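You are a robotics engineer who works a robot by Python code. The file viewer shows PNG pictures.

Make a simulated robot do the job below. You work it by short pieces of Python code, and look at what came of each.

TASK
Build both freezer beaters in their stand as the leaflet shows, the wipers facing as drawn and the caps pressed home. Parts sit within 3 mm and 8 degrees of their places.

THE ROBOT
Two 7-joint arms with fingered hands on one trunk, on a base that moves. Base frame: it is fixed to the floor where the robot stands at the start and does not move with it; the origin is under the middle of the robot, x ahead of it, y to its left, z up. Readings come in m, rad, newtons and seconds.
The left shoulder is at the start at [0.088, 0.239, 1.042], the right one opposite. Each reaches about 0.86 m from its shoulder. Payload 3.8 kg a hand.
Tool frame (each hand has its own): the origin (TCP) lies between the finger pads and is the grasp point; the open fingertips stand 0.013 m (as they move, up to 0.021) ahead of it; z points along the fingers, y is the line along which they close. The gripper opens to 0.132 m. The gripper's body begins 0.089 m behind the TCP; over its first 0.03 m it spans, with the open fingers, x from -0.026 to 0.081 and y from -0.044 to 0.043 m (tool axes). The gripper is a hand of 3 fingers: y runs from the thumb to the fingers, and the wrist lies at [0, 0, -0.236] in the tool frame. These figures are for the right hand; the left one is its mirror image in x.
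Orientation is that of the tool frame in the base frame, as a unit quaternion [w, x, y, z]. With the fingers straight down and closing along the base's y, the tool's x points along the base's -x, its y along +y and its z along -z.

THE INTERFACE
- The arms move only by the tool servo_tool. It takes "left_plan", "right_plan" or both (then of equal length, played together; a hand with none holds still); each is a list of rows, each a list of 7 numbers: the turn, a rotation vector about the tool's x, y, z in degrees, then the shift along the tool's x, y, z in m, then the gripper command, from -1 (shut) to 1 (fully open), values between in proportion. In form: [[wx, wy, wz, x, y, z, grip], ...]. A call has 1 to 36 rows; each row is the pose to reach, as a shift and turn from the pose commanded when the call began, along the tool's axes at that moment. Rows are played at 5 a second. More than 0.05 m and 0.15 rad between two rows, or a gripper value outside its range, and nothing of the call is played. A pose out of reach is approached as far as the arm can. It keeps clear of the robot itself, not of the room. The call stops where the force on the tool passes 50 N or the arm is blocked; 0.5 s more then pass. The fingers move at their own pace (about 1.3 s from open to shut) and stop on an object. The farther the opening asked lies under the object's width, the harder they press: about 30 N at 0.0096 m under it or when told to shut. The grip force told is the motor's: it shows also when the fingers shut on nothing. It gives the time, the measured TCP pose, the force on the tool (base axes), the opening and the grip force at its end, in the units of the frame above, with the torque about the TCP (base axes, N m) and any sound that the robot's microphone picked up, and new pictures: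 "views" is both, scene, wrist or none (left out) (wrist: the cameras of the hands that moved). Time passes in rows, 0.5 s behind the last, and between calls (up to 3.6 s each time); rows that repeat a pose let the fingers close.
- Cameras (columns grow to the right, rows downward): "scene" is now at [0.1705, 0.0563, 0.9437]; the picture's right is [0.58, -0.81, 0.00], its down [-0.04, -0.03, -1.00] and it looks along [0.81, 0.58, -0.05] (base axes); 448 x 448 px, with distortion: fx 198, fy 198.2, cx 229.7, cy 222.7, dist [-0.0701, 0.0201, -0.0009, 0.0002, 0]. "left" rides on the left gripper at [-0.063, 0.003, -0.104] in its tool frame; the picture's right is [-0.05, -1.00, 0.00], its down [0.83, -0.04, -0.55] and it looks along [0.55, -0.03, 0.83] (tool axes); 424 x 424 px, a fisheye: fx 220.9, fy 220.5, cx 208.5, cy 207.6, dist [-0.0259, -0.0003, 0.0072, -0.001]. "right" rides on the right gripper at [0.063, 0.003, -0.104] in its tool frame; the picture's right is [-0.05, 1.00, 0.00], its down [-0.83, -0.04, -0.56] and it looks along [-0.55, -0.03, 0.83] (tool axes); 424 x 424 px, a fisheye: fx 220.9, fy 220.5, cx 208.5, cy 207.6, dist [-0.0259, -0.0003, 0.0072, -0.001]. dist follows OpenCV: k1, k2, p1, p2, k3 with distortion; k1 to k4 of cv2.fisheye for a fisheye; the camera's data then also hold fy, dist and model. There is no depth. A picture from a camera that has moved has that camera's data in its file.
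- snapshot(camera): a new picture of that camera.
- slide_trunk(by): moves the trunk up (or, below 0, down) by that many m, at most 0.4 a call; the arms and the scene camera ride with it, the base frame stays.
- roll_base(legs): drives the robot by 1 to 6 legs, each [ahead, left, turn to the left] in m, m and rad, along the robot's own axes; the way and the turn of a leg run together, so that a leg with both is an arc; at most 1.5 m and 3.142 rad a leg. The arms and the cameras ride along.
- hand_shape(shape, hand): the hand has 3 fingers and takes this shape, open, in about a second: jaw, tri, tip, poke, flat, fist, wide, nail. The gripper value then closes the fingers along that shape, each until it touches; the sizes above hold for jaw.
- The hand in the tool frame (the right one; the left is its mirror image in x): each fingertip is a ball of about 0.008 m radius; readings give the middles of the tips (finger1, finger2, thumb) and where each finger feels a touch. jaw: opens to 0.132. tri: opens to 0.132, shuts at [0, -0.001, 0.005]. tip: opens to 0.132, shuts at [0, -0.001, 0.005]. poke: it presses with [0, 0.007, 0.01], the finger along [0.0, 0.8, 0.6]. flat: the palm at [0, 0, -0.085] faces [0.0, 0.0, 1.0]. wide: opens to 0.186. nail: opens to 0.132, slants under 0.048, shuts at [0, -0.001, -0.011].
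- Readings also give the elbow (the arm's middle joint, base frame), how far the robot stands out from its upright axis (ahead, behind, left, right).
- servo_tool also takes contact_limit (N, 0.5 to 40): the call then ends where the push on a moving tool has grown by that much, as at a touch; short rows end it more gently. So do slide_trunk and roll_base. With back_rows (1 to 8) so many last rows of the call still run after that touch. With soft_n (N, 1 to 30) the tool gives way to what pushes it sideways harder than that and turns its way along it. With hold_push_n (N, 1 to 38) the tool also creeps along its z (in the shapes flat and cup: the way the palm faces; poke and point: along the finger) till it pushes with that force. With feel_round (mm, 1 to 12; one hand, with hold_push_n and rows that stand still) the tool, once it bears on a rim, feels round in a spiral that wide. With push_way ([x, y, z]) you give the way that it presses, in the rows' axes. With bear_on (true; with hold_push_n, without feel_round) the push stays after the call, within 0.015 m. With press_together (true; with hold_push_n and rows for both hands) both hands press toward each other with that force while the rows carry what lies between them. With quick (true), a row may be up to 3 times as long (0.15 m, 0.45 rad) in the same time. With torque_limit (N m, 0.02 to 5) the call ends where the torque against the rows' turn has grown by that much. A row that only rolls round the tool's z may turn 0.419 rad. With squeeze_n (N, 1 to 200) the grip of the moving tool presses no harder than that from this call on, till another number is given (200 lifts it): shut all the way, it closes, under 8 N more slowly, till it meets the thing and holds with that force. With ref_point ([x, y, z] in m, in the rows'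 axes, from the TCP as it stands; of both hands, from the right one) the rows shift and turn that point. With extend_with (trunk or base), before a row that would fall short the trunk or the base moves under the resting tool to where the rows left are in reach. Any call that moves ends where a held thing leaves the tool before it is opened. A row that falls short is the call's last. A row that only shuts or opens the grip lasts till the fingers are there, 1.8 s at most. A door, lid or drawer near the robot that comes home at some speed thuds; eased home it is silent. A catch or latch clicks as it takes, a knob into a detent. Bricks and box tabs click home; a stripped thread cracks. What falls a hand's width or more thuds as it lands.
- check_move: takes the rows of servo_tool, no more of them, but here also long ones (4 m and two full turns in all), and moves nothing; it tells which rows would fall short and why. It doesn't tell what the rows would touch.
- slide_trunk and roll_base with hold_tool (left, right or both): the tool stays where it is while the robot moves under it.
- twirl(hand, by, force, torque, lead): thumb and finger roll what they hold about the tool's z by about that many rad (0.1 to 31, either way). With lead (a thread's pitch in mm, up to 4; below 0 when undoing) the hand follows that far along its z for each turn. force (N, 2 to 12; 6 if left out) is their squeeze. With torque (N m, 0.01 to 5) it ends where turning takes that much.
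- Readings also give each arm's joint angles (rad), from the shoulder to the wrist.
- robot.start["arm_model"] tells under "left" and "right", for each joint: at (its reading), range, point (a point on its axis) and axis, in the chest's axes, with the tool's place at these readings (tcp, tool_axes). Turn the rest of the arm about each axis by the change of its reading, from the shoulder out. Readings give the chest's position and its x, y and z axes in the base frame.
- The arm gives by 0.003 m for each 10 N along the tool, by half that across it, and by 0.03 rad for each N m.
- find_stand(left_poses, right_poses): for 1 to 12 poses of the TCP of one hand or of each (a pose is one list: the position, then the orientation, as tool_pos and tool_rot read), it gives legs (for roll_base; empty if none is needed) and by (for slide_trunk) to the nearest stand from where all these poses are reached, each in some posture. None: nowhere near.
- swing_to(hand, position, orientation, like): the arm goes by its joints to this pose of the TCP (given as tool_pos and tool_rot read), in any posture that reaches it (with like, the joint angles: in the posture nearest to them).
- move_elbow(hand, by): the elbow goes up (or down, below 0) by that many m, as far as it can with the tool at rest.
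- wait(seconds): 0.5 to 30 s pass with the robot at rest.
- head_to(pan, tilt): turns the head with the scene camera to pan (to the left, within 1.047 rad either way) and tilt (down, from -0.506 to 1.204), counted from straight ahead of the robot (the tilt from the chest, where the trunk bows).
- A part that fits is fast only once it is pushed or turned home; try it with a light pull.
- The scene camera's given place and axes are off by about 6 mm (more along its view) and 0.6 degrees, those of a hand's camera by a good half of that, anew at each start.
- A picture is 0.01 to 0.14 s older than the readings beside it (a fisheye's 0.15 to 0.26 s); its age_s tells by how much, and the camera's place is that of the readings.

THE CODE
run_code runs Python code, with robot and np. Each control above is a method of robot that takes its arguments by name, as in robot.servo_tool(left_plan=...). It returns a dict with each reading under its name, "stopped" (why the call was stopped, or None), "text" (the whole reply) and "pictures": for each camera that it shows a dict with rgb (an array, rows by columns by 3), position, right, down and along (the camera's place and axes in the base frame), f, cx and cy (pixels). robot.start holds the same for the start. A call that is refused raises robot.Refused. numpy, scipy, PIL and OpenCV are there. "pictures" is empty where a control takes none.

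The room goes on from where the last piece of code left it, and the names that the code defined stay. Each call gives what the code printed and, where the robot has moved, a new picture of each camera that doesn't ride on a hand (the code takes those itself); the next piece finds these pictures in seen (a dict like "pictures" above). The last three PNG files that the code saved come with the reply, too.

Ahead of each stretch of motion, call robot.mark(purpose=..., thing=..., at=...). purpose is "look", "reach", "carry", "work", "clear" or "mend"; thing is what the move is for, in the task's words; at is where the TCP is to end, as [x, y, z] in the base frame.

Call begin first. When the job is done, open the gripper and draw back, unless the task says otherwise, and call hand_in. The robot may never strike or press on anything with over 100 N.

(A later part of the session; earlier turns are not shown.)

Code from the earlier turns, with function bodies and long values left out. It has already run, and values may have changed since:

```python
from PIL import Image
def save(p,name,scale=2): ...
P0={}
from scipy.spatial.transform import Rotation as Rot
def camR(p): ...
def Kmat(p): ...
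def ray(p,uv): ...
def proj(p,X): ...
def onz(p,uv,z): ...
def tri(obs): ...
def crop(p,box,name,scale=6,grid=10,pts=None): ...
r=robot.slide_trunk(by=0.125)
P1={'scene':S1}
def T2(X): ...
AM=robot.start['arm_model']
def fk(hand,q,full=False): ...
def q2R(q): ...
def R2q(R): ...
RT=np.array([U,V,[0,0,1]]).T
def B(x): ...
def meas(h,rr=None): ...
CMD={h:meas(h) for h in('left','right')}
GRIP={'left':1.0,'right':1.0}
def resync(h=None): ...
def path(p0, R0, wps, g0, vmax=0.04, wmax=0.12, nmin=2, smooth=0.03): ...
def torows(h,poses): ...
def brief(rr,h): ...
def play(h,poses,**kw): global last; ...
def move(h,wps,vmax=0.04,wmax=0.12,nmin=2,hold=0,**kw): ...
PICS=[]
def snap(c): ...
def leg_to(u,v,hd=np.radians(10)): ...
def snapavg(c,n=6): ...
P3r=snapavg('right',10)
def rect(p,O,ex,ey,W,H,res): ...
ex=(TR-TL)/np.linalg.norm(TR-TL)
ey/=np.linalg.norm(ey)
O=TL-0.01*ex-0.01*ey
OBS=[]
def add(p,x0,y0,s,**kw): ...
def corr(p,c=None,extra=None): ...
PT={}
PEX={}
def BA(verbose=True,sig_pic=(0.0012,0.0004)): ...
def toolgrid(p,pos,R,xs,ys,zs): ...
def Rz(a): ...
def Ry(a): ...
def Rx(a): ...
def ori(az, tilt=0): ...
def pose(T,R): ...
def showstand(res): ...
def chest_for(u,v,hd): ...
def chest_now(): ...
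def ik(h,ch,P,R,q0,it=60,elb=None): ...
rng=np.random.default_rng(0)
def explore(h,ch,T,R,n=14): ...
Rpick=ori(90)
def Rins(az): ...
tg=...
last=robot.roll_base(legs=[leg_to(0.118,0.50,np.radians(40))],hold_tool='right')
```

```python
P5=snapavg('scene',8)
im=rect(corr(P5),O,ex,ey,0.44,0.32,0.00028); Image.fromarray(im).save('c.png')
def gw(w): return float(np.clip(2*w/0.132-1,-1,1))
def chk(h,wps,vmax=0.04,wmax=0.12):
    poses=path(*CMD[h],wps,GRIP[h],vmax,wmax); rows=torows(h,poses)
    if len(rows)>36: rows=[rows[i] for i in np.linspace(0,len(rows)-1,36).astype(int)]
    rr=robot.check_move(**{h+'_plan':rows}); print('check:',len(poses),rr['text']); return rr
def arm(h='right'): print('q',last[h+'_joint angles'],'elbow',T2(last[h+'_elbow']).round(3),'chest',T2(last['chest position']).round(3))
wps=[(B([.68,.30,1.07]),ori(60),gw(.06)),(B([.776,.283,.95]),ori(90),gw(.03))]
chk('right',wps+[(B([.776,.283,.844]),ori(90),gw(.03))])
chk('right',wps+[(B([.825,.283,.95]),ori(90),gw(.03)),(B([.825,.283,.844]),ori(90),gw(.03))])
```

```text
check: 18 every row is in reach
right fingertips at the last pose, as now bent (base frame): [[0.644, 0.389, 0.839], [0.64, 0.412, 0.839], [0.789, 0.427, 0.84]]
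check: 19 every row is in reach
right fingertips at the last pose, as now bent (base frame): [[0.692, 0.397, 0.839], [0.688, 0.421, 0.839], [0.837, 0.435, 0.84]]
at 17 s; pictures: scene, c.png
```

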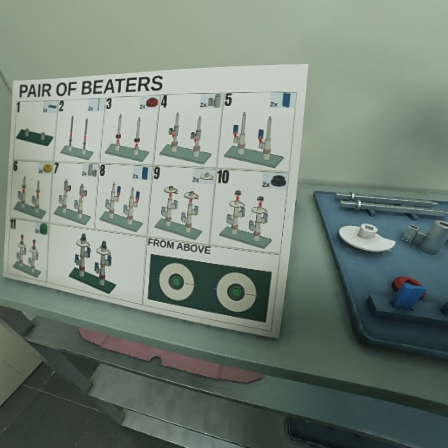

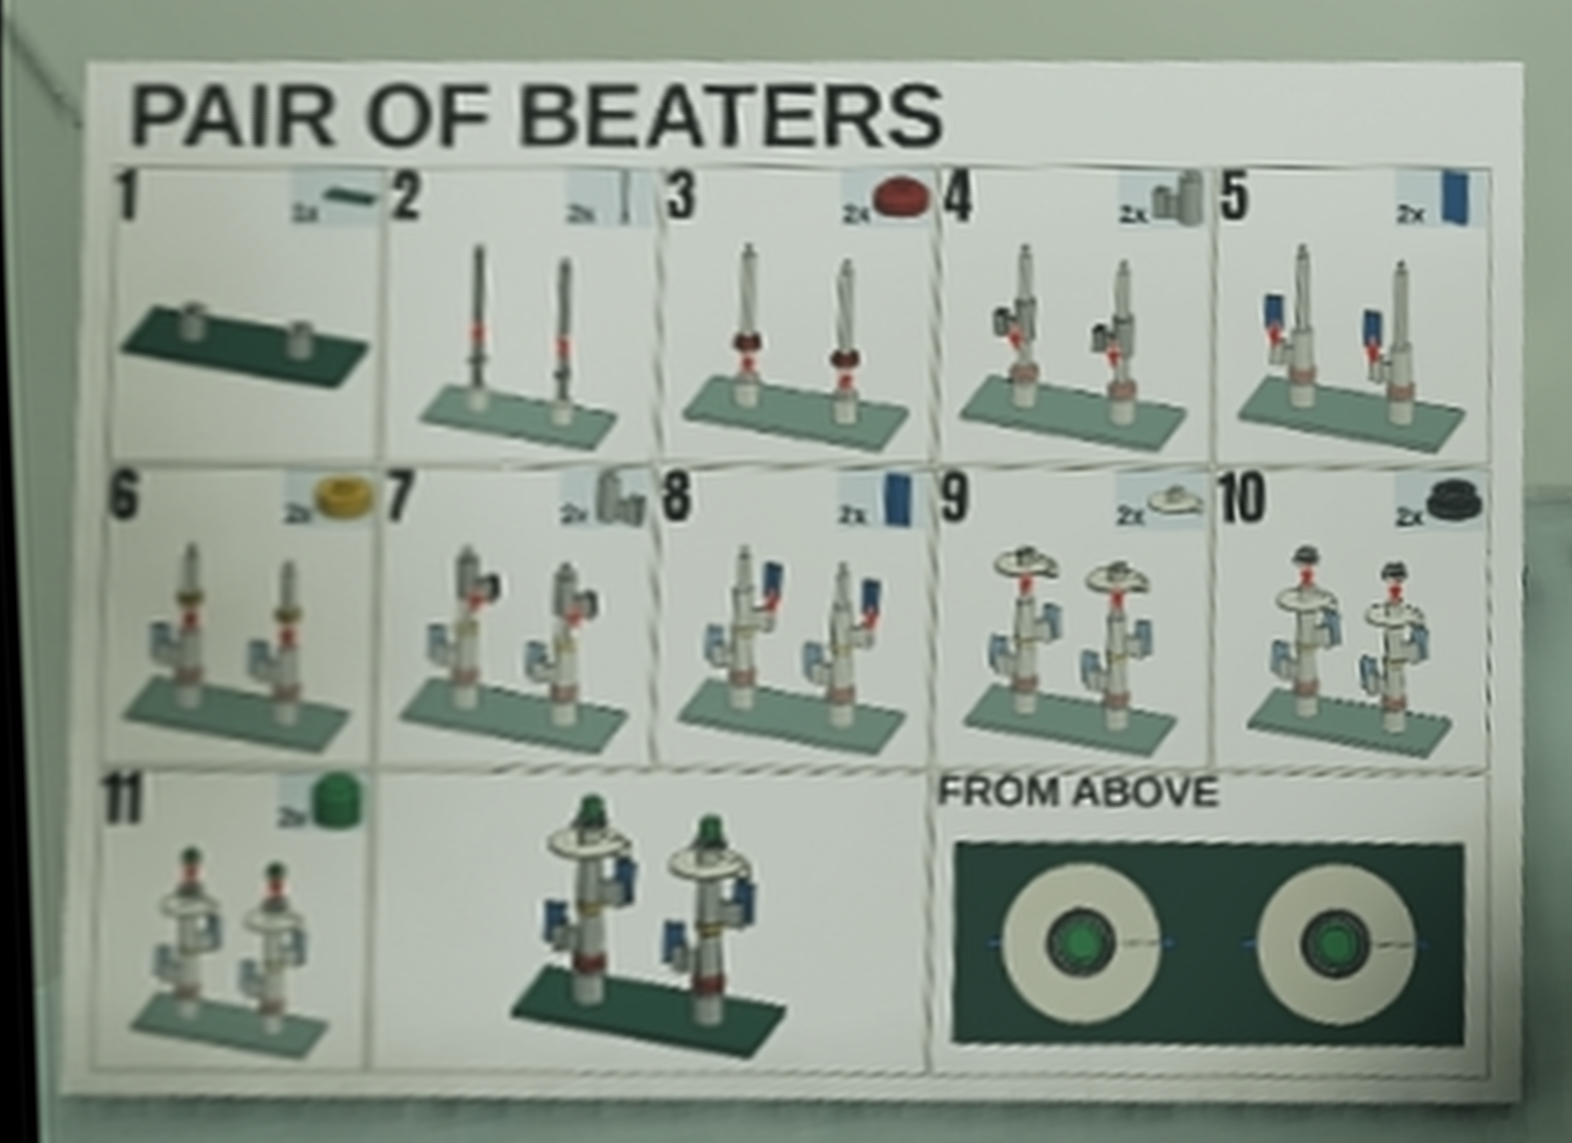

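```python
robot.mark(purpose="reach",thing="first shaft",at=list(B([.776,.283,.844])))
move('right',[(B([.68,.30,1.06]),ori(60),gw(.06)),(B([.776,.283,.92]),ori(90),gw(.03))]); arm()
print(last['right_fingertips'])
P6=snapavg('right',6)
crop(P6,(0,0,424,424),'a.png',3,20,pts=proj(corr(P6),[PT[n] for n in ['nEnd','nCol','fEnd','fCol','SR','SL','A1','C2','nTip','fTip','stFR','stBR','stFL']]))
```

```text
t=20.8 right T[0.7772 0.2841 0.9191] cmd-meas(mm)[-1.2 -1.1  0.9] rot[ 0.3 -0.   0. ] F[-0.3  0.1 -0.8] w=0.0307 gf=0.0 stop=None
    right joints allow a turn about the tool's z of: [5.411, -0.524]
q [1.234, 1.506, -1.234, 1.381, 1.719, -1.368, -2.475] elbow [0.528 0.126 1.212] chest [0.109 0.496 1.178]
[[0.0117, 0.0216, 0.0041], [-0.0116, 0.022, 0.0043], [0.0002, -0.0202, 0.0029]]
at 21 s; pictures: scene, a.png
```

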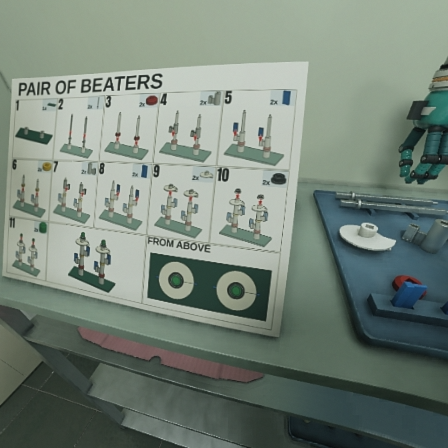

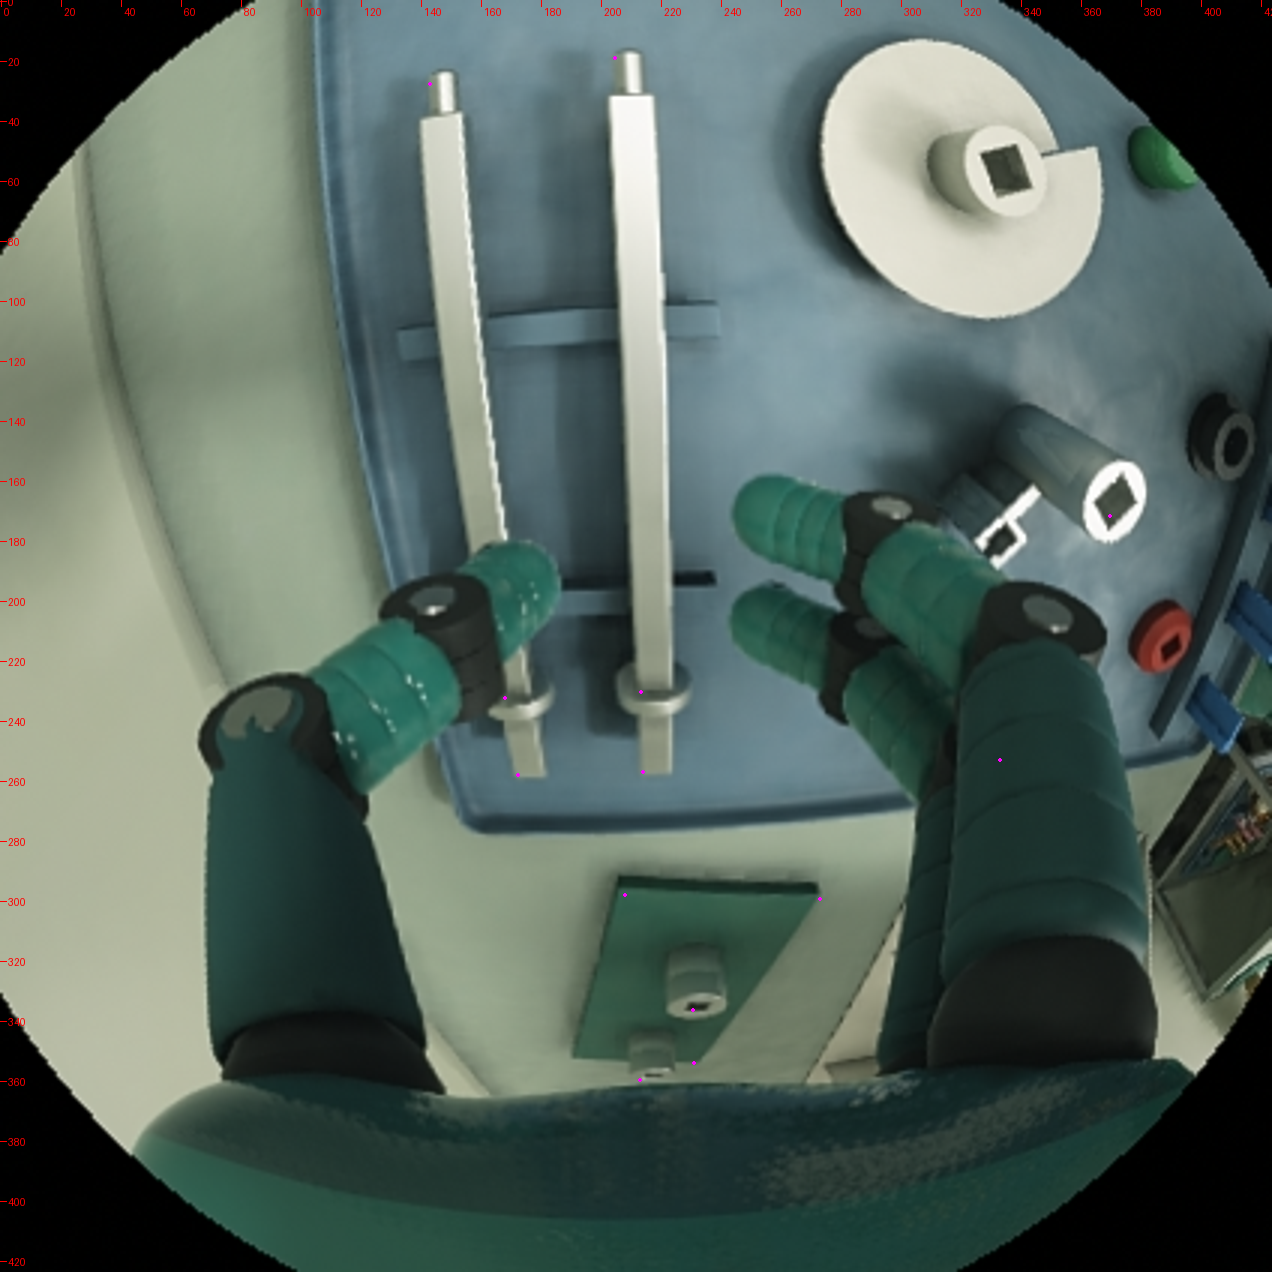

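```python
crop(P6,(130,5,380,125),'a.png',6)
crop(P6,(150,205,290,370),'b.png',8)
crop(P6,(300,120,424,235),'c.png',9)
```

```text
at 21 s; pictures: a.png, b.png, c.png
```

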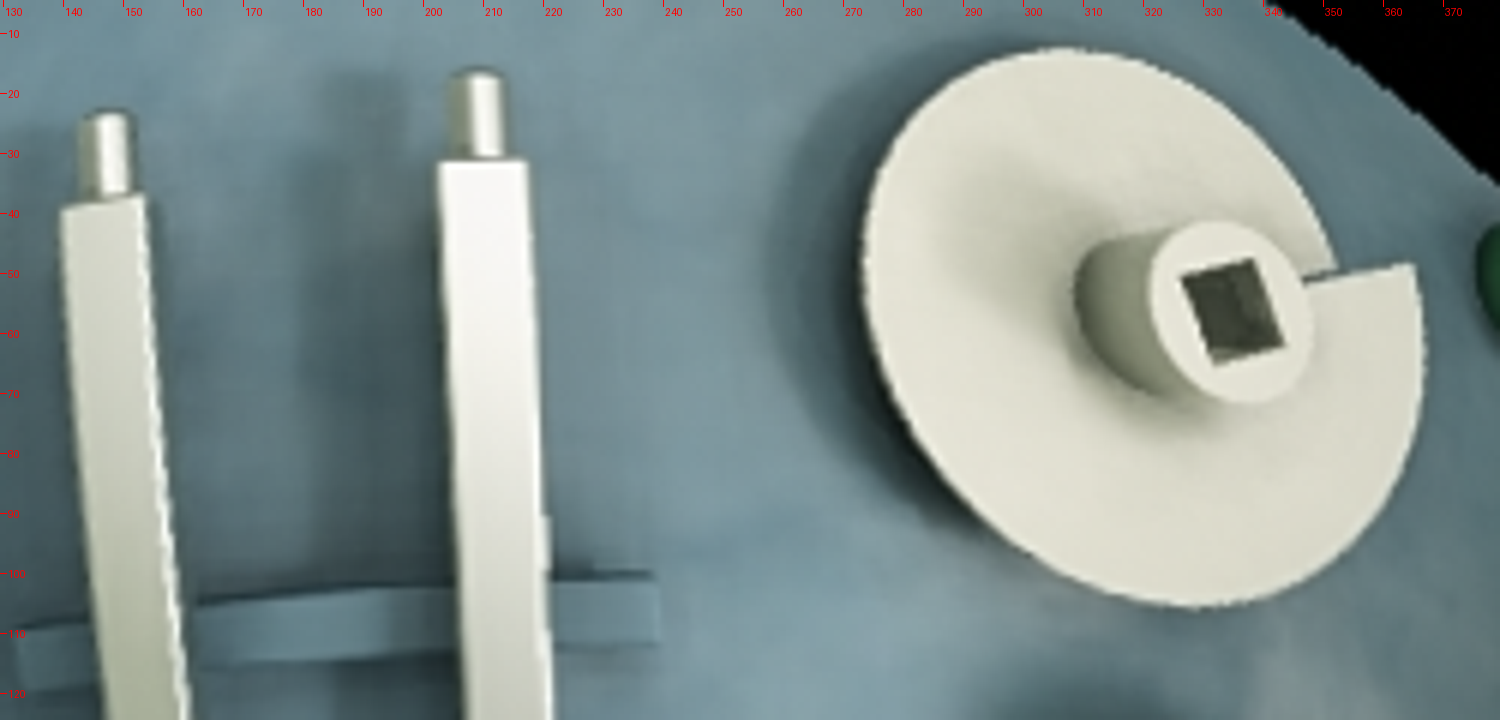

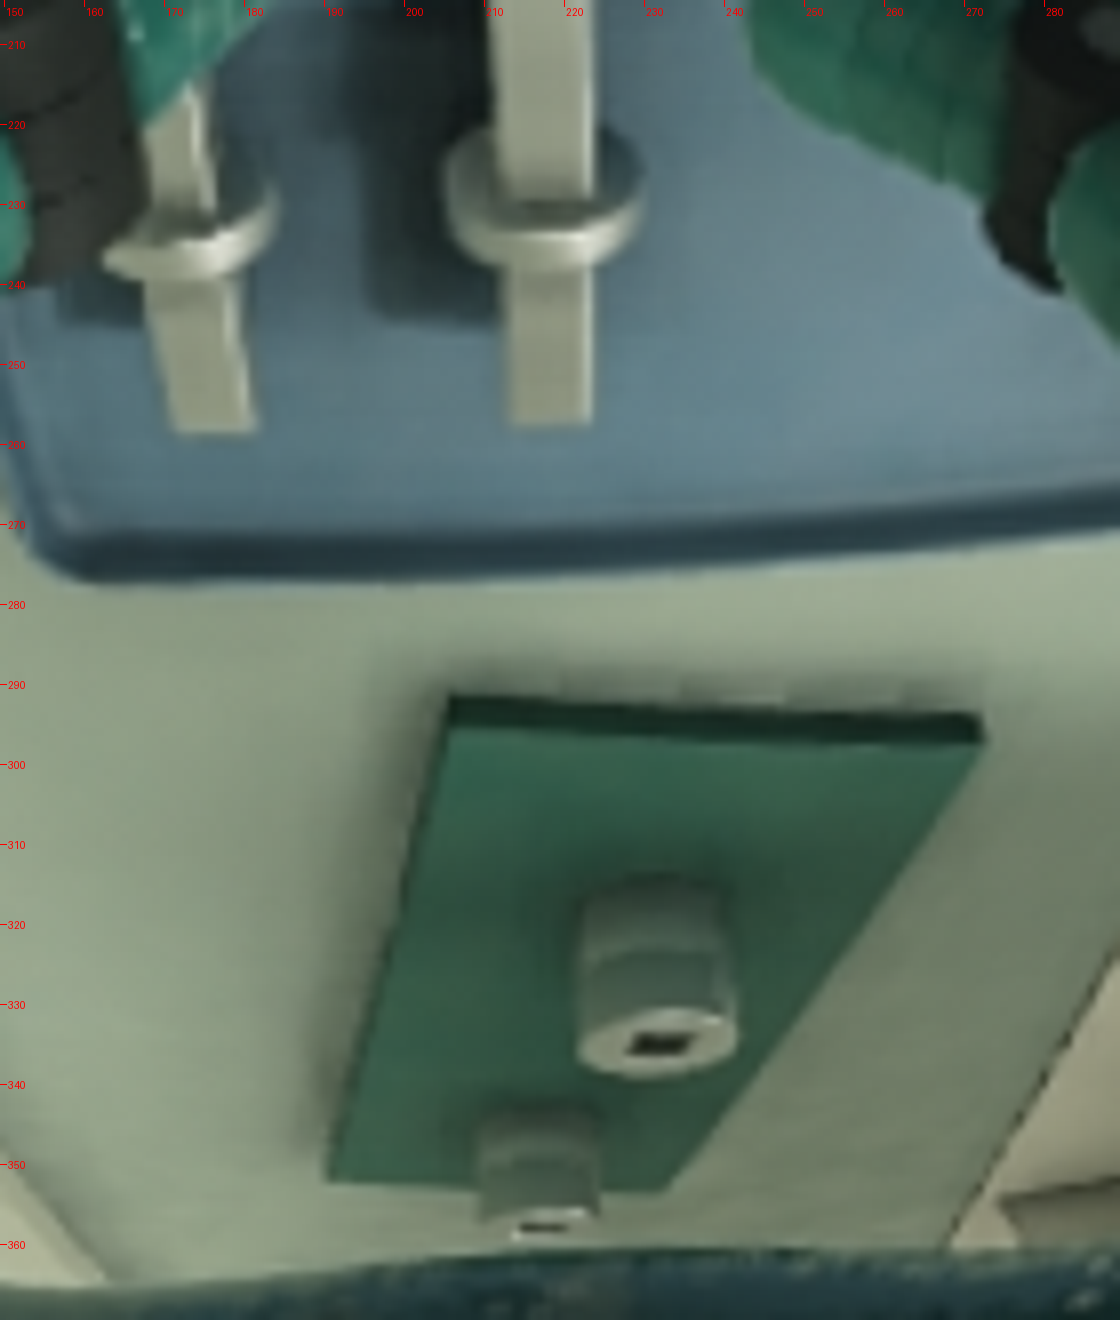

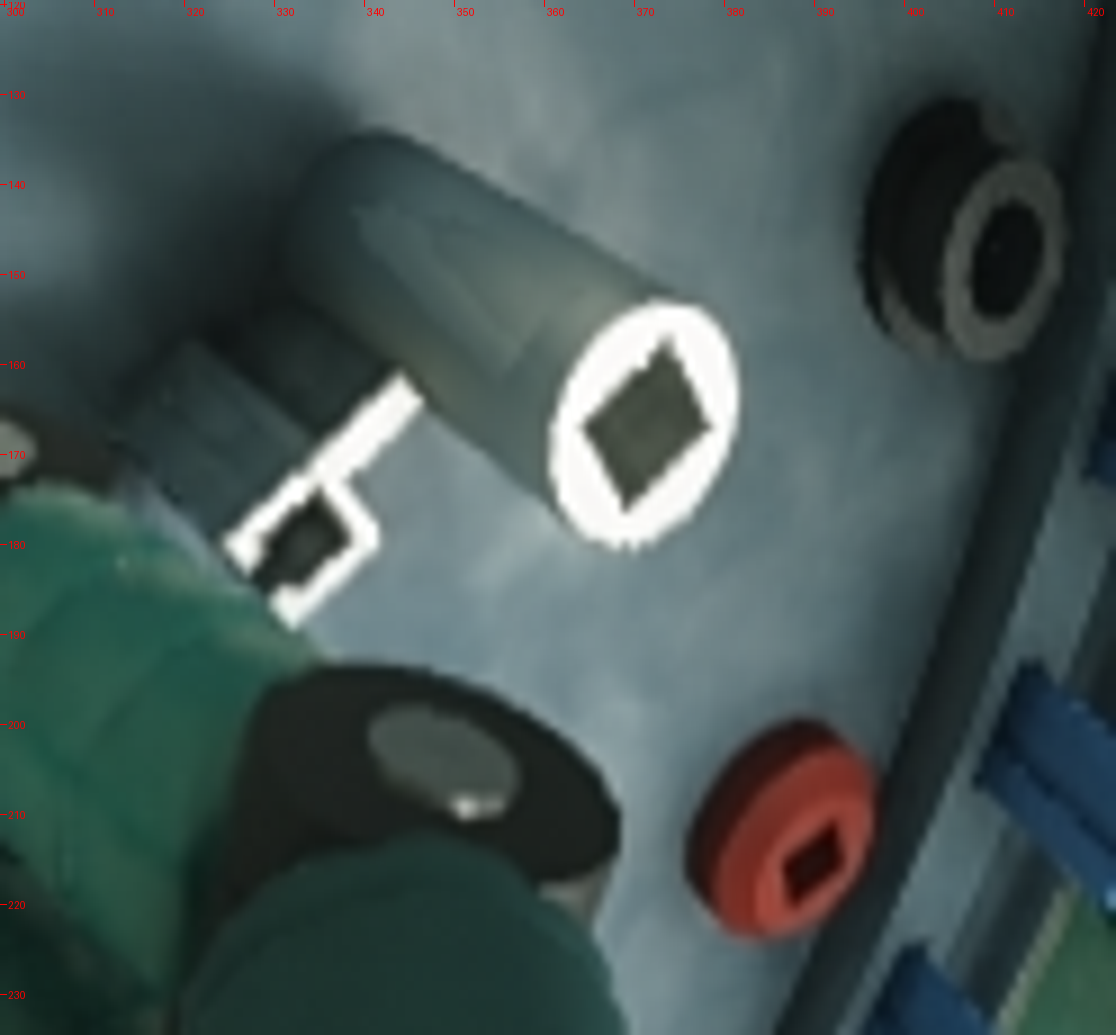

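```python
OBS=[o for o in OBS if o[1] not in('nTip','fTip','nCol','fCol','nEnd','fEnd')]
add(P6,130,5,6,A2=(1233,312))
add(P6,150,205,8,SR=(661,1043),SL=(543,1228),stBR=(447,727),stFR=(985,744),stFL=(668,1190),stBL=(325,1182))
add(P6,300,120,9,C2=(646,426),C2s=(304,541),K1=(1006,258),R1=(814,868))
names,cov=BA()
def showpts(*ns):
    for n in ns: k=names.index(n); print(n,T2(PT[n]).round(4),(cov[18+3*k:21+3*k]*1e3).round(1))
showpts('SR','SL','stFR','stBR','stFL','A2','C2','R1','Y1')
def cc(p): return corr(p,None,PEX.get(p['id']))
def px(x0,y0,s,*pts): return np.array([[x0+X/s-.5,y0+Y/s-.5] for X,Y in pts])
c6=cc(P6)
for z in(.8435,):
    print('near shoulder',T2(onz(c6,px(130,5,6,(438,162),(528,160)),z)).round(4).tolist(),'end',T2(onz(c6,px(150,205,8,(508,425),(594,425)),z)).round(4).tolist())
    print('far shoulder',T2(onz(c6,px(130,5,6,(61,210),(145,194)),z)).round(4).tolist(),'end',T2(onz(c6,px(150,205,8,(174,434),(257,431)),z)).round(4).tolist())
print('tip',T2(onz(c6,px(130,5,6,(450,110),(504,110),(478,66)),.8385)).round(4).tolist())
print('collar',T2(onz(c6,px(150,205,8,(443,180),(645,185)),.8385)).round(4).tolist(),T2(onz(c6,px(150,205,8,(545,230),(545,268)),.85)).round(4).tolist())
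for n,pp,z in [('A2',px(130,5,6,(1181,277),(1254,258),(1285,345),(1213,366)),PT['A2'][2]),('C2',px(300,120,9,(582,427),(668,338),(711,427),(627,513)),PT['C2'][2]),('R1',px(300,120,9,(782,868),(835,826),(846,868),(795,908)),PT['R1'][2])]:
    X=T2(onz(c6,pp,z)); d=np.roll(X,-1,0)-X; print(n,(np.linalg.norm(d,axis=1)*1e3).round(1),np.degrees(np.arctan2(d[:,1],d[:,0])).round(1))
print('stand',T2(onz(c6,px(150,205,8,(447,727),(985,744),(668,1190),(325,1182)),PT['stFR'][2])).round(4).tolist())
print('rim',T2(onz(c6,[(107,100),(117,150),(124,180)],.836)).round(4).tolist())
pr,Rr_=meas('right'); tips=np.array(last['right_fingertips'])
ang=np.linspace(0,2*np.pi,24); 
def ball(p,c,r):
    d=c-p['position']; d/=np.linalg.norm(d); a=np.cross(d,[0.3,0.5,0.81]); a/=np.linalg.norm(a); b=np.cross(d,a)
    return proj(p,c+r*(np.cos(ang)[:,None]*a+np.sin(ang)[:,None]*b))
c0=corr(P6)
crop(P6,(140,145,300,235),'a.png',8,pts=np.vstack([ball(c0,pr+Rr_@t,.008) for t in tips]))
```

```text
scene [-0.26  0.01  0.57] [1.9 2.3 7.6] +- [0.11 0.09 0.08] [0.7 1.5 0.9]
left [-0.19  0.15  0.45] [-0.4 -0.2 -4.4] +- [0.25 0.17 0.21] [1.4 1.4 1.8]
right [0.29 0.13 0.16] [-2.2  2.6  3.2] +- [0.11 0.09 0.09] [0.7 0.9 1.5]
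rms 0.35032452487268534 [(11, 'A2', array([ 0.9, -0.6])), (9, 'SR', array([ 0.2, -0.9])), (12, 'W4', array([-0.2, -1. ]))]
SR [0.756  0.5832 0.8673] [0.8 0.9 1.7]
SL [0.7837 0.7212 0.867 ] [1.1 2.1 1.9]
stFR [0.6889 0.5253 0.8316] [0.7 0.7 1.6]
stBR [0.7955 0.5057 0.8311] [0.9 0.9 1.7]
stFL [0.7443 0.7984 0.8306] [1.1 2.3 2. ]
A2 [0.6784 0.1955 0.8619] [0.6 0.7 1.5]
C2 [0.6408 0.2817 0.8805] [0.6 0.6 1.5]
R1 [0.5337 0.3698 0.8404] [0.6 0.5 1.5]
Y1 [0.4995 0.1385 0.8363] [0.6 0.6 1.4]
near shoulder [[0.7782, 0.1804, 0.8435], [0.7669, 0.1807, 0.8435]] end [[0.7809, 0.4088, 0.8435], [0.7684, 0.4097, 0.8435]]
far shoulder [[0.8272, 0.1802, 0.8435], [0.8158, 0.1802, 0.8435]] end [[0.83, 0.4087, 0.8435], [0.8175, 0.4084, 0.8435]]
tip [[0.7763, 0.1713, 0.8385], [0.7693, 0.1717, 0.8385], [0.7723, 0.1646, 0.8385]]
collar [[0.7876, 0.3668, 0.8385], [0.7609, 0.3693, 0.8385]] [[0.7746, 0.3666, 0.85], [0.7748, 0.373, 0.85]]
A2 [12.6 12.5 12.7 12.5] [-155.5  113.4   24.7  -67.3]
C2 [13.  12.7 13.1 12.7] [-133.1  136.2   46.6  -44.1]
R1 [11.8 11.3 11.6 11.3] [-143.5  132.3   36.   -46.6]
stand [[0.796, 0.505, 0.8316], [0.6892, 0.5255, 0.8316], [0.7442, 0.7974, 0.8316], [0.8526, 0.7792, 0.8316]]
rim [[0.8648, 0.227, 0.836], [0.8638, 0.2755, 0.836], [0.8636, 0.3071, 0.836]]
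at 21 s; pictures: a.png
```

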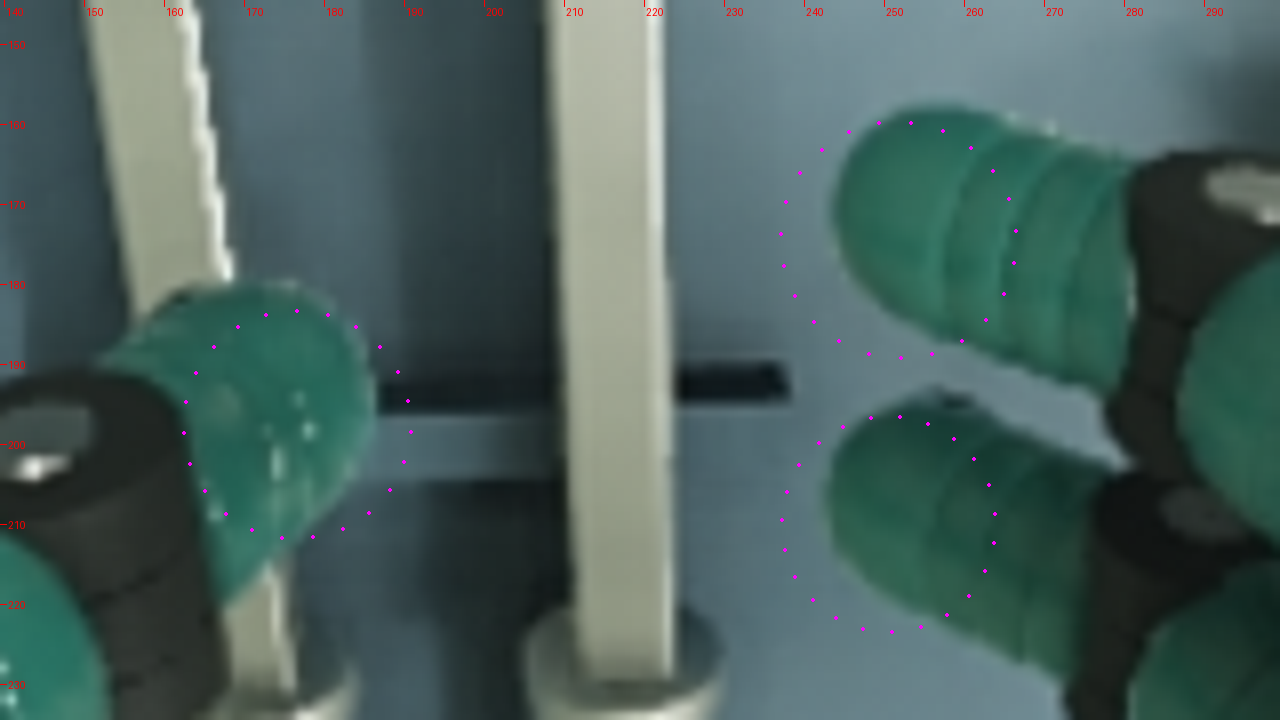

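```python
def err(h='right'): return CMD[h][0]-meas(h)[0]
e0=0.6*err()
Rg=ori(89.5); G=B([.7735,.283,.845])+e0
move('right',[(G+[0,0,.035],Rg,gw(.03)),(G,Rg,gw(.03))],vmax=0.025)
Pg=snap('right')
play('right',[(G,Rg,-1.0)])
print(last['right_fingertips']); grasp1=meas('right')
P7=snapavg('right',4)
crop(P7,(100,0,330,424),'a.png',3,20)
```

```text
t=22.2 right T[0.7705 0.282  0.8454] cmd-meas(mm)[2.3 0.4 0.1] rot[ 0.3 -0.   0.2] F[-1.  -0.9  0.2] w=0.0309 gf=0.1 stop=None
    right joints allow a turn about the tool's z of: [5.411, -0.524]
t=24.0 right T[0.7725 0.2824 0.8452] cmd-meas(mm)[0.3 0.  0.3] rot[ 0.3 -0.   0.2] F[ 0.1 -0.   0.6] w=0.0109 gf=30.0 stop=None
    right_touch: [[0.0109, 0.006, 0.004], [-0.0122, 0.0063, 0.0034], [-0.0001, -0.0065, 0.003]]
    right joints allow a turn about the tool's z of: [5.411, -0.524]
[[0.0123, 0.0107, 0.0038], [-0.0126, 0.0105, 0.0032], [-0.0002, -0.0128, 0.0022]]
at 24 s; pictures: scene, a.png
```

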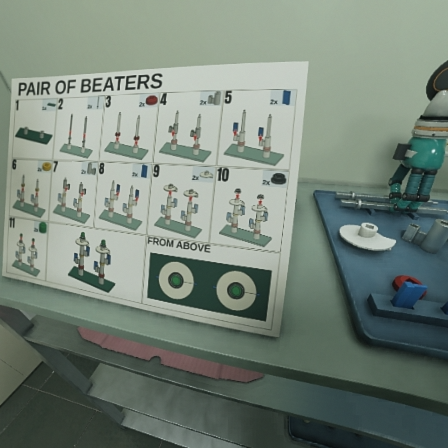

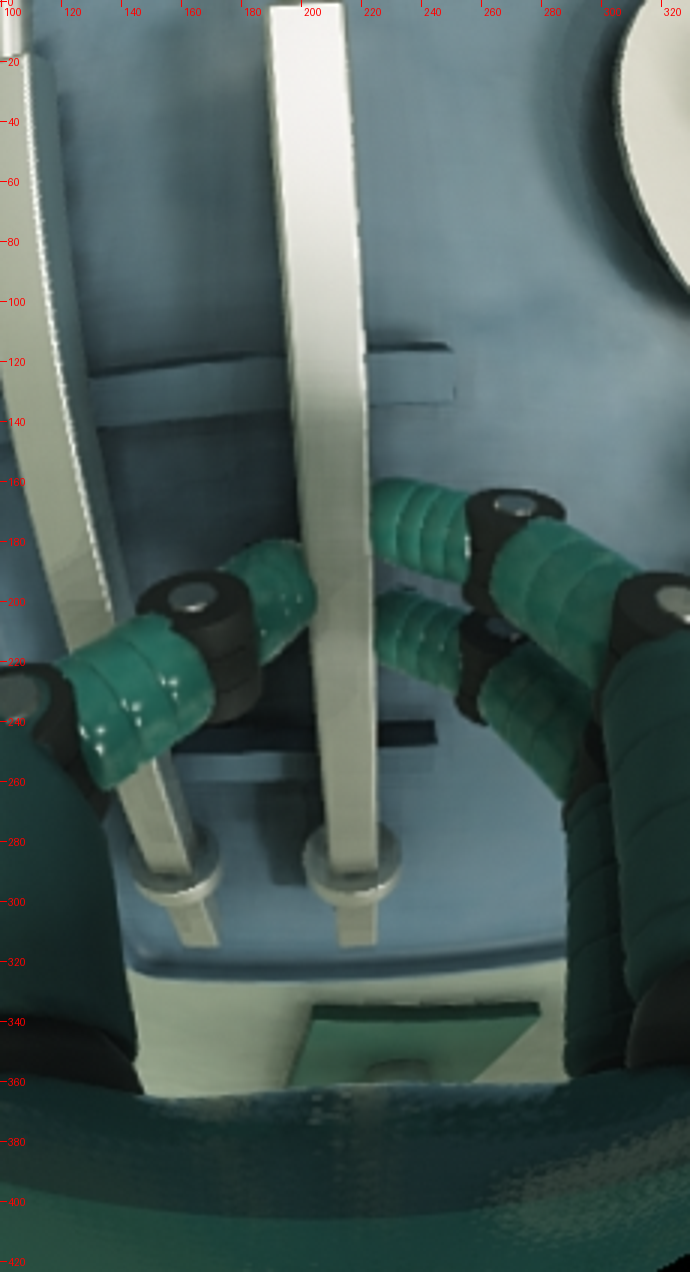

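```python
rr=robot.snapshot(camera='right'); print([k for k in rr if k!='pictures'],rr['text'][:300])
pp=rr['pictures']['right']; pt,Rt=meas('right')
print(Rt.T@(pp['position']-pt),(Rt.T@camR(pp)).round(4))
for p in (P3r,P7):
    pt,Rt=meas('right',p['state']); print(Rt.T@(p['position']-pt),(Rt.T@camR(p)).round(4).tolist())
crop(P7,(140,225,290,365),'a.png',9)
crop(P7,(90,0,260,150),'b.png',7)
```

```text
['stopped', 'text', 'taken'] taken
[ 0.06350649  0.0013681  -0.10404285] [[-0.051  -0.8304 -0.5548]
 [ 0.9987 -0.0434 -0.0268]
 [-0.0018 -0.5554  0.8316]]
[ 0.06271727  0.00162955 -0.1047189 ] [[-0.0497, -0.8307, -0.5545], [0.9988, -0.0415, -0.0274], [-0.0002, -0.5552, 0.8317]]
[ 0.06350649  0.0013681  -0.10404285] [[-0.051, -0.8304, -0.5548], [0.9987, -0.0434, -0.0268], [-0.0018, -0.5554, 0.8316]]
at 24 s; pictures: a.png, b.png
```

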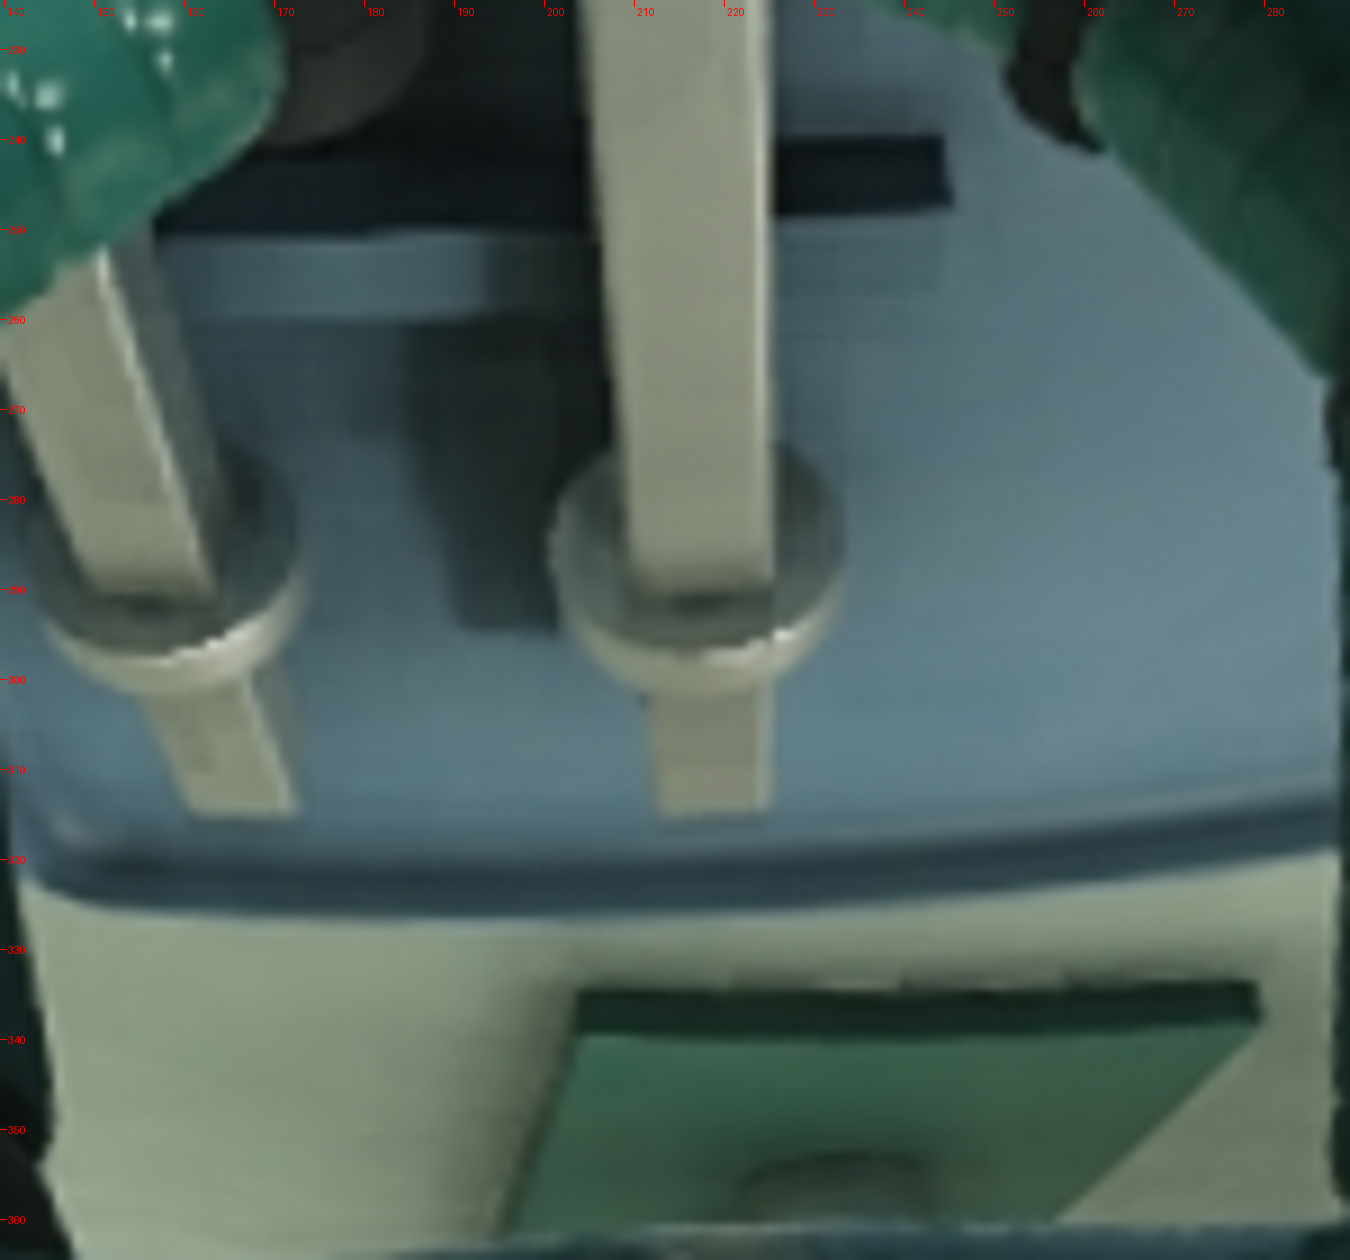

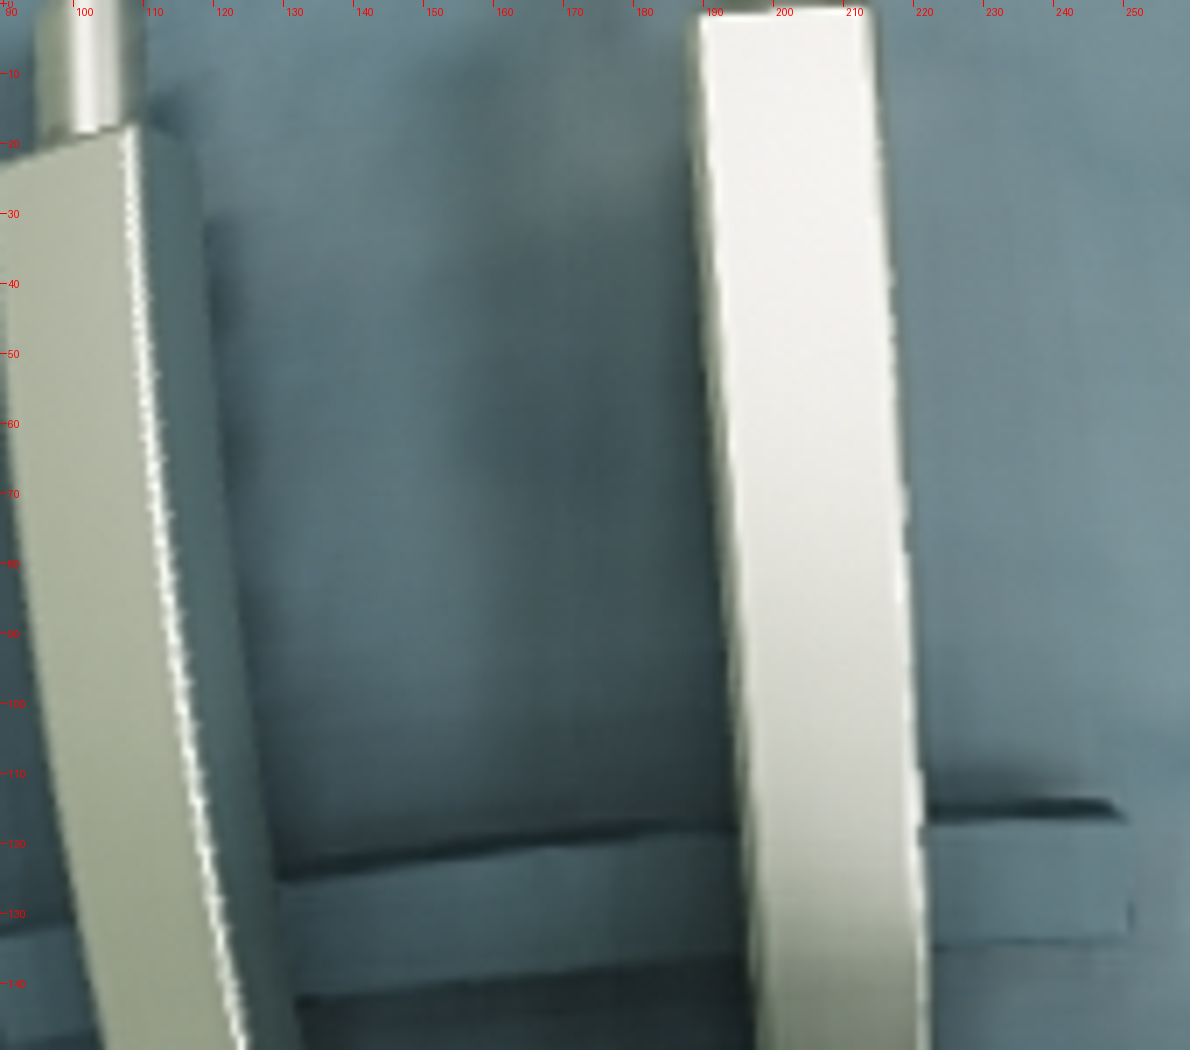

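```python
add(P7,140,225,9,stBR=(578,1036),stFR=(1263,1019),fEnd=(247,815),nEnd=(714,815),fCj=(155,596))
add(P7,90,0,7,fSh=(137,123),nSh=(783,10))
add(P6,150,205,8,fEnd=(215,433),nEnd=(551,425),fCj=(186,206))
add(P6,130,5,6,fSh=(145,194),nSh=(483,161))
for n in('fEnd','nEnd'): PT.pop(n,None)
OBS=[o for o in OBS if o[1]!='fCj']
names,cov=BA(sig_pic=(0.0012,0.0004)); showpts('SR','SL','fEnd','nEnd','fSh','nSh')
names,cov=BA(sig_pic=(0.0001,0.00005)); showpts('SR','SL','fEnd','nEnd','fSh','nSh')
P0['right']['state']=robot.start; P1['right']['state']=r
for p in PICS:
    if p['cam']=='right':
        pt,Rt=meas('right',p['state']); print(p['id'],(Rt.T@(p['position']-pt)*1e3).round(1),np.degrees(Rot.from_matrix(Rt.T@camR(p)).as_rotvec()).round(2))
```

```text
scene [-0.22 -0.01  0.57] [1.7 2.7 7.6] +- [0.11 0.09 0.08] [0.7 1.4 0.9]
left [-0.19  0.15  0.42] [-0.6 -0.3 -4.1] +- [0.25 0.17 0.2 ] [1.4 1.4 1.8]
right [0.25 0.15 0.15] [-1.9  2.1  3.5] +- [0.11 0.09 0.09] [0.6 0.9 1.4]
rms 0.3421976572702119 [(11, 'A2', array([ 1. , -0.7])), (9, 'SR', array([ 0.2, -0.9])), (12, 'W4', array([-0.2, -1. ]))]
SR [0.7557 0.5836 0.8673] [0.8 0.9 1.7]
SL [0.7834 0.7216 0.8672] [1.  2.  1.9]
fEnd [0.8223 0.4052 0.8472] [0.7 1.9 2. ]
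nEnd [0.7741 0.405  0.8479] [0.7 1.8 2. ]
fSh [0.8152 0.1813 0.8452] [1.  0.9 2.6]
nSh [0.7724 0.1813 0.8439] [0.6 1.2 3.6]
scene [-0.37 -0.09  0.44] [1.9 2.1 8.9] +- [0.08 0.05 0.05] [0.4 0.9 0.5]
left [-0.17  0.25  0.32] [ 0.  -1.5 -3.7] +- [0.25 0.17 0.18] [1.3 1.2 1.5]
right [ 0.63  0.12 -0.17] [-0.9  4.7  5.3] +- [0.1  0.06 0.05] [0.4 0.7 0.9]
rms 0.6158219233036236 [(6, 'G1', array([-0.1,  1. ])), (6, 'stFR', array([0. , 0.9])), (6, 'stBR', array([0.3, 1.3])), (11, 'Y1', array([-0.7, -1.2])), (11, 'Y2', array([-0.6, -1. ])), (11, 'C1', array([-0.6, -1.1])), (11, 'C1s', array([-0.7, -0.9])), (11, 'R2', array([-0.5, -1. ])), (11, 'C3', array([-0.7, -0.9])), (11, 'A2', array([ 0.8, -1.5])), (11, 'G1', array([ 0., -1.])), (11, 'G2', array([-0.7, -0.9])), (11, 'C3s', array([-0.6, -1. ])), (10, 'R1', array([-0.2,  1. ])), (10, 'C4', array([0.4, 0.9])), (10, 'A1', array([0.4, 1.3])), (10, 'G2', array([0.2, 0.9])), (4, 'lBR', array([-0. ,  1.5])), (7, 'lBR', array([-1. , -0.7])), (12, 'W4', array([-0.1, -1.1])), (15, 'fSh', array([-0.4,  1.6]))]
SR [0.7538 0.5827 0.8656] [0.6 0.8 1.3]
SL [0.7807 0.7188 0.865 ] [0.7 1.8 1.5]
fEnd [0.82   0.4032 0.8491] [0.5 1.5 1.4]
nEnd [0.773  0.4025 0.8498] [0.5 1.4 1.4]
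fSh [0.8158 0.1834 0.8435] [0.8 0.8 2. ]
nSh [0.7721 0.1797 0.8329] [0.4 0.8 2.5]
2 [  62.7    1.6 -104.7] [-25.94 -27.24  89.9 ]
6 [  62.7    1.6 -104.7] [-25.94 -27.24  89.9 ]
10 [  61.9    3.3 -104.6] [-25.78 -27.22  90.1 ]
11 [  61.8    3.8 -103.6] [-25.76 -27.21  90.19]
15 [  65.9    3.  -103.7] [-25.91 -27.31  90.08]
16 [  63.1   -0.6 -104.3] [-26.04 -27.17  90.01]
17 [  63.5    1.4 -104. ] [-26.01 -27.21  90.  ]
at 24 s; pictures: none, as the robot has not moved
```

```python
names,cov=BA(sig_pic=(0.0015,0.001)); showpts('SR','SL','fEnd','nEnd','fSh','nSh','stFR','stFL','stBR')
AZ=78.6
def upright_wps(p0,p1,az0=89.5,n=8,g=-1.0):
    w=[]
    for s in np.linspace(0,1,n+1)[1:]:
        p=np.array(p0)+(np.array(p1)-np.array(p0))*np.array([s,s**2,1-(1-s)**2])
        w.append((B(p),ori(az0+(AZ-az0)*s,90*s)@Rz(180*s),g))
    return w
def sim(h,wps,vmax=0.04,wmax=0.12,every=3):
    q=np.array(last[h+'_joint angles']); ch=chest_now()
    for i,(p,R,g) in enumerate(path(*CMD[h],wps,GRIP[h],vmax,wmax)):
        q,e,pts=ik(h,ch,p,R,q)
        if i%every==0 or e>1e-3: print(i,T2(p).round(3),q.round(2),round(e,4),'elb',pts[3].round(2),'wr',pts[5].round(2))
ax=np.array([np.cos(np.radians(AZ)),np.sin(np.radians(AZ)),0])
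SLt=T2(PT['SL']); SRt=T2(PT['SR'])
Rup=ori(AZ,90)@Rz(180)
wps=[(CMD['right'][0]+[0,0,.06],CMD['right'][1],-1.0)]+upright_wps([.7725,.283,.905],[.76,.60,1.05])+[(B([SLt[0],SLt[1],1.04]-0.004*ax),Rup,-1.0)]
chk('right',wps,0.04,0.135); sim('right',wps,0.04,0.135)
lo=min((T2(p+R@np.array([-.127,0,.004]))[2],i) for i,(p,R,g) in enumerate(path(*CMD['right'],wps,-1,.04,.135)[5:])); print(lo,max(T2(p+R@np.array([-.127,0,.004]))[0] for p,R,g in path(*CMD['right'],wps,-1,.04,.135)))
```

```text
scene [-0.16 -0.06  0.54] [2.  3.1 7.3] +- [0.13 0.12 0.1 ] [1.  1.9 1.2]
left [-0.18  0.17  0.38] [-0.5 -0.2 -4.1] +- [0.25 0.18 0.21] [1.6 1.6 2.2]
right [0.19 0.23 0.12] [-2.3  1.7  3.4] +- [0.12 0.11 0.12] [0.9 1.2 1.8]
rms 0.3348692350457902 [(11, 'A2', array([ 0.9, -0.6])), (9, 'SR', array([ 0.2, -0.9])), (12, 'W4', array([-0.2, -1. ]))]
SR [0.7556 0.5839 0.8675] [1.1 1.2 2. ]
SL [0.7831 0.7219 0.8675] [1.3 2.3 2.2]
fEnd [0.8226 0.4058 0.8469] [1.  2.2 2.4]
nEnd [0.7743 0.4057 0.8476] [1.  2.  2.4]
fSh [0.8154 0.1815 0.8454] [1.4 1.2 3.2]
nSh [0.7728 0.1819 0.8454] [1.  1.5 4.3]
stFR [0.6889 0.526  0.8316] [0.9 1.  2. ]
stFL [0.7436 0.7989 0.8311] [1.4 2.5 2.3]
stBR [0.7957 0.5065 0.8314] [1.  1.1 2. ]
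check: 33 right hand would fall short: row 28 (row 28: the arm is stretched; short by 0.017 m and 4.712 rad; another posture of the arm reaches the last pose; with extend_with the robot looks for a place from which the rows are in reach)
right fingertips at the last pose, as now bent (base frame): [[0.656, 0.847, 1.051], [0.656, 0.847, 1.027], [0.633, 0.846, 1.039]]
0 [0.773 0.282 0.862] [ 1.13  1.45 -1.24  1.36  1.69 -1.25 -2.46] 0.0 elb [0.53 0.13 1.19] wr [0.77 0.28 1.1 ]
3 [0.772 0.285 0.922] [ 1.18  1.55 -1.19  1.39  1.82 -1.31 -2.32] 0.0 elb [0.52 0.11 1.21] wr [0.77 0.26 1.16]
6 [0.77  0.294 0.95 ] [ 1.15  1.62 -1.15  1.39  2.   -1.25 -2.06] 0.0 elb [0.51 0.1  1.23] wr [0.77 0.23 1.18]
9 [0.769 0.309 0.975] [ 1.12  1.68 -1.13  1.4   2.19 -1.18 -1.79] 0.0 elb [0.49 0.09 1.23] wr [0.76 0.21 1.19]
12 [0.768 0.332 0.996] [ 1.09  1.71 -1.12  1.42  2.39 -1.09 -1.53] 0.0 elb [0.49 0.08 1.24] wr [0.76 0.2  1.19]
15 [0.766 0.364 1.014] [ 1.06  1.73 -1.12  1.47  2.58 -0.97 -1.27] 0.0 elb [0.48 0.08 1.24] wr [0.75 0.2  1.18]
18 [0.765 0.403 1.028] [ 1.03  1.72 -1.12  1.52  2.79 -0.85 -1.03] 0.0 elb [0.48 0.08 1.24] wr [0.74 0.21 1.16]
21 [0.763 0.452 1.039] [ 0.8   1.63 -0.84  1.57  2.86 -0.73 -0.72] 0.0 elb [0.49 0.08 1.2 ] wr [0.73 0.24 1.14]
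24 [0.762 0.508 1.046] [ 0.69  1.46 -0.66  1.6   2.86 -0.6  -0.41] 0.0 elb [0.5  0.09 1.15] wr [0.73 0.28 1.1 ]
27 [0.761 0.573 1.049] [ 0.69  1.24 -0.59  1.59  2.86 -0.48 -0.15] 0.0 elb [0.51 0.12 1.09] wr [0.72 0.34 1.07]
30 [0.773 0.671 1.044] [ 0.88  1.   -0.7   1.44  2.81 -0.37 -0.05] 0.0 elb [0.54 0.2  1.06] wr [0.73 0.44 1.04]
(np.float64(0.913), 27) 0.8936182284258175
at 24 s; pictures: scene
```

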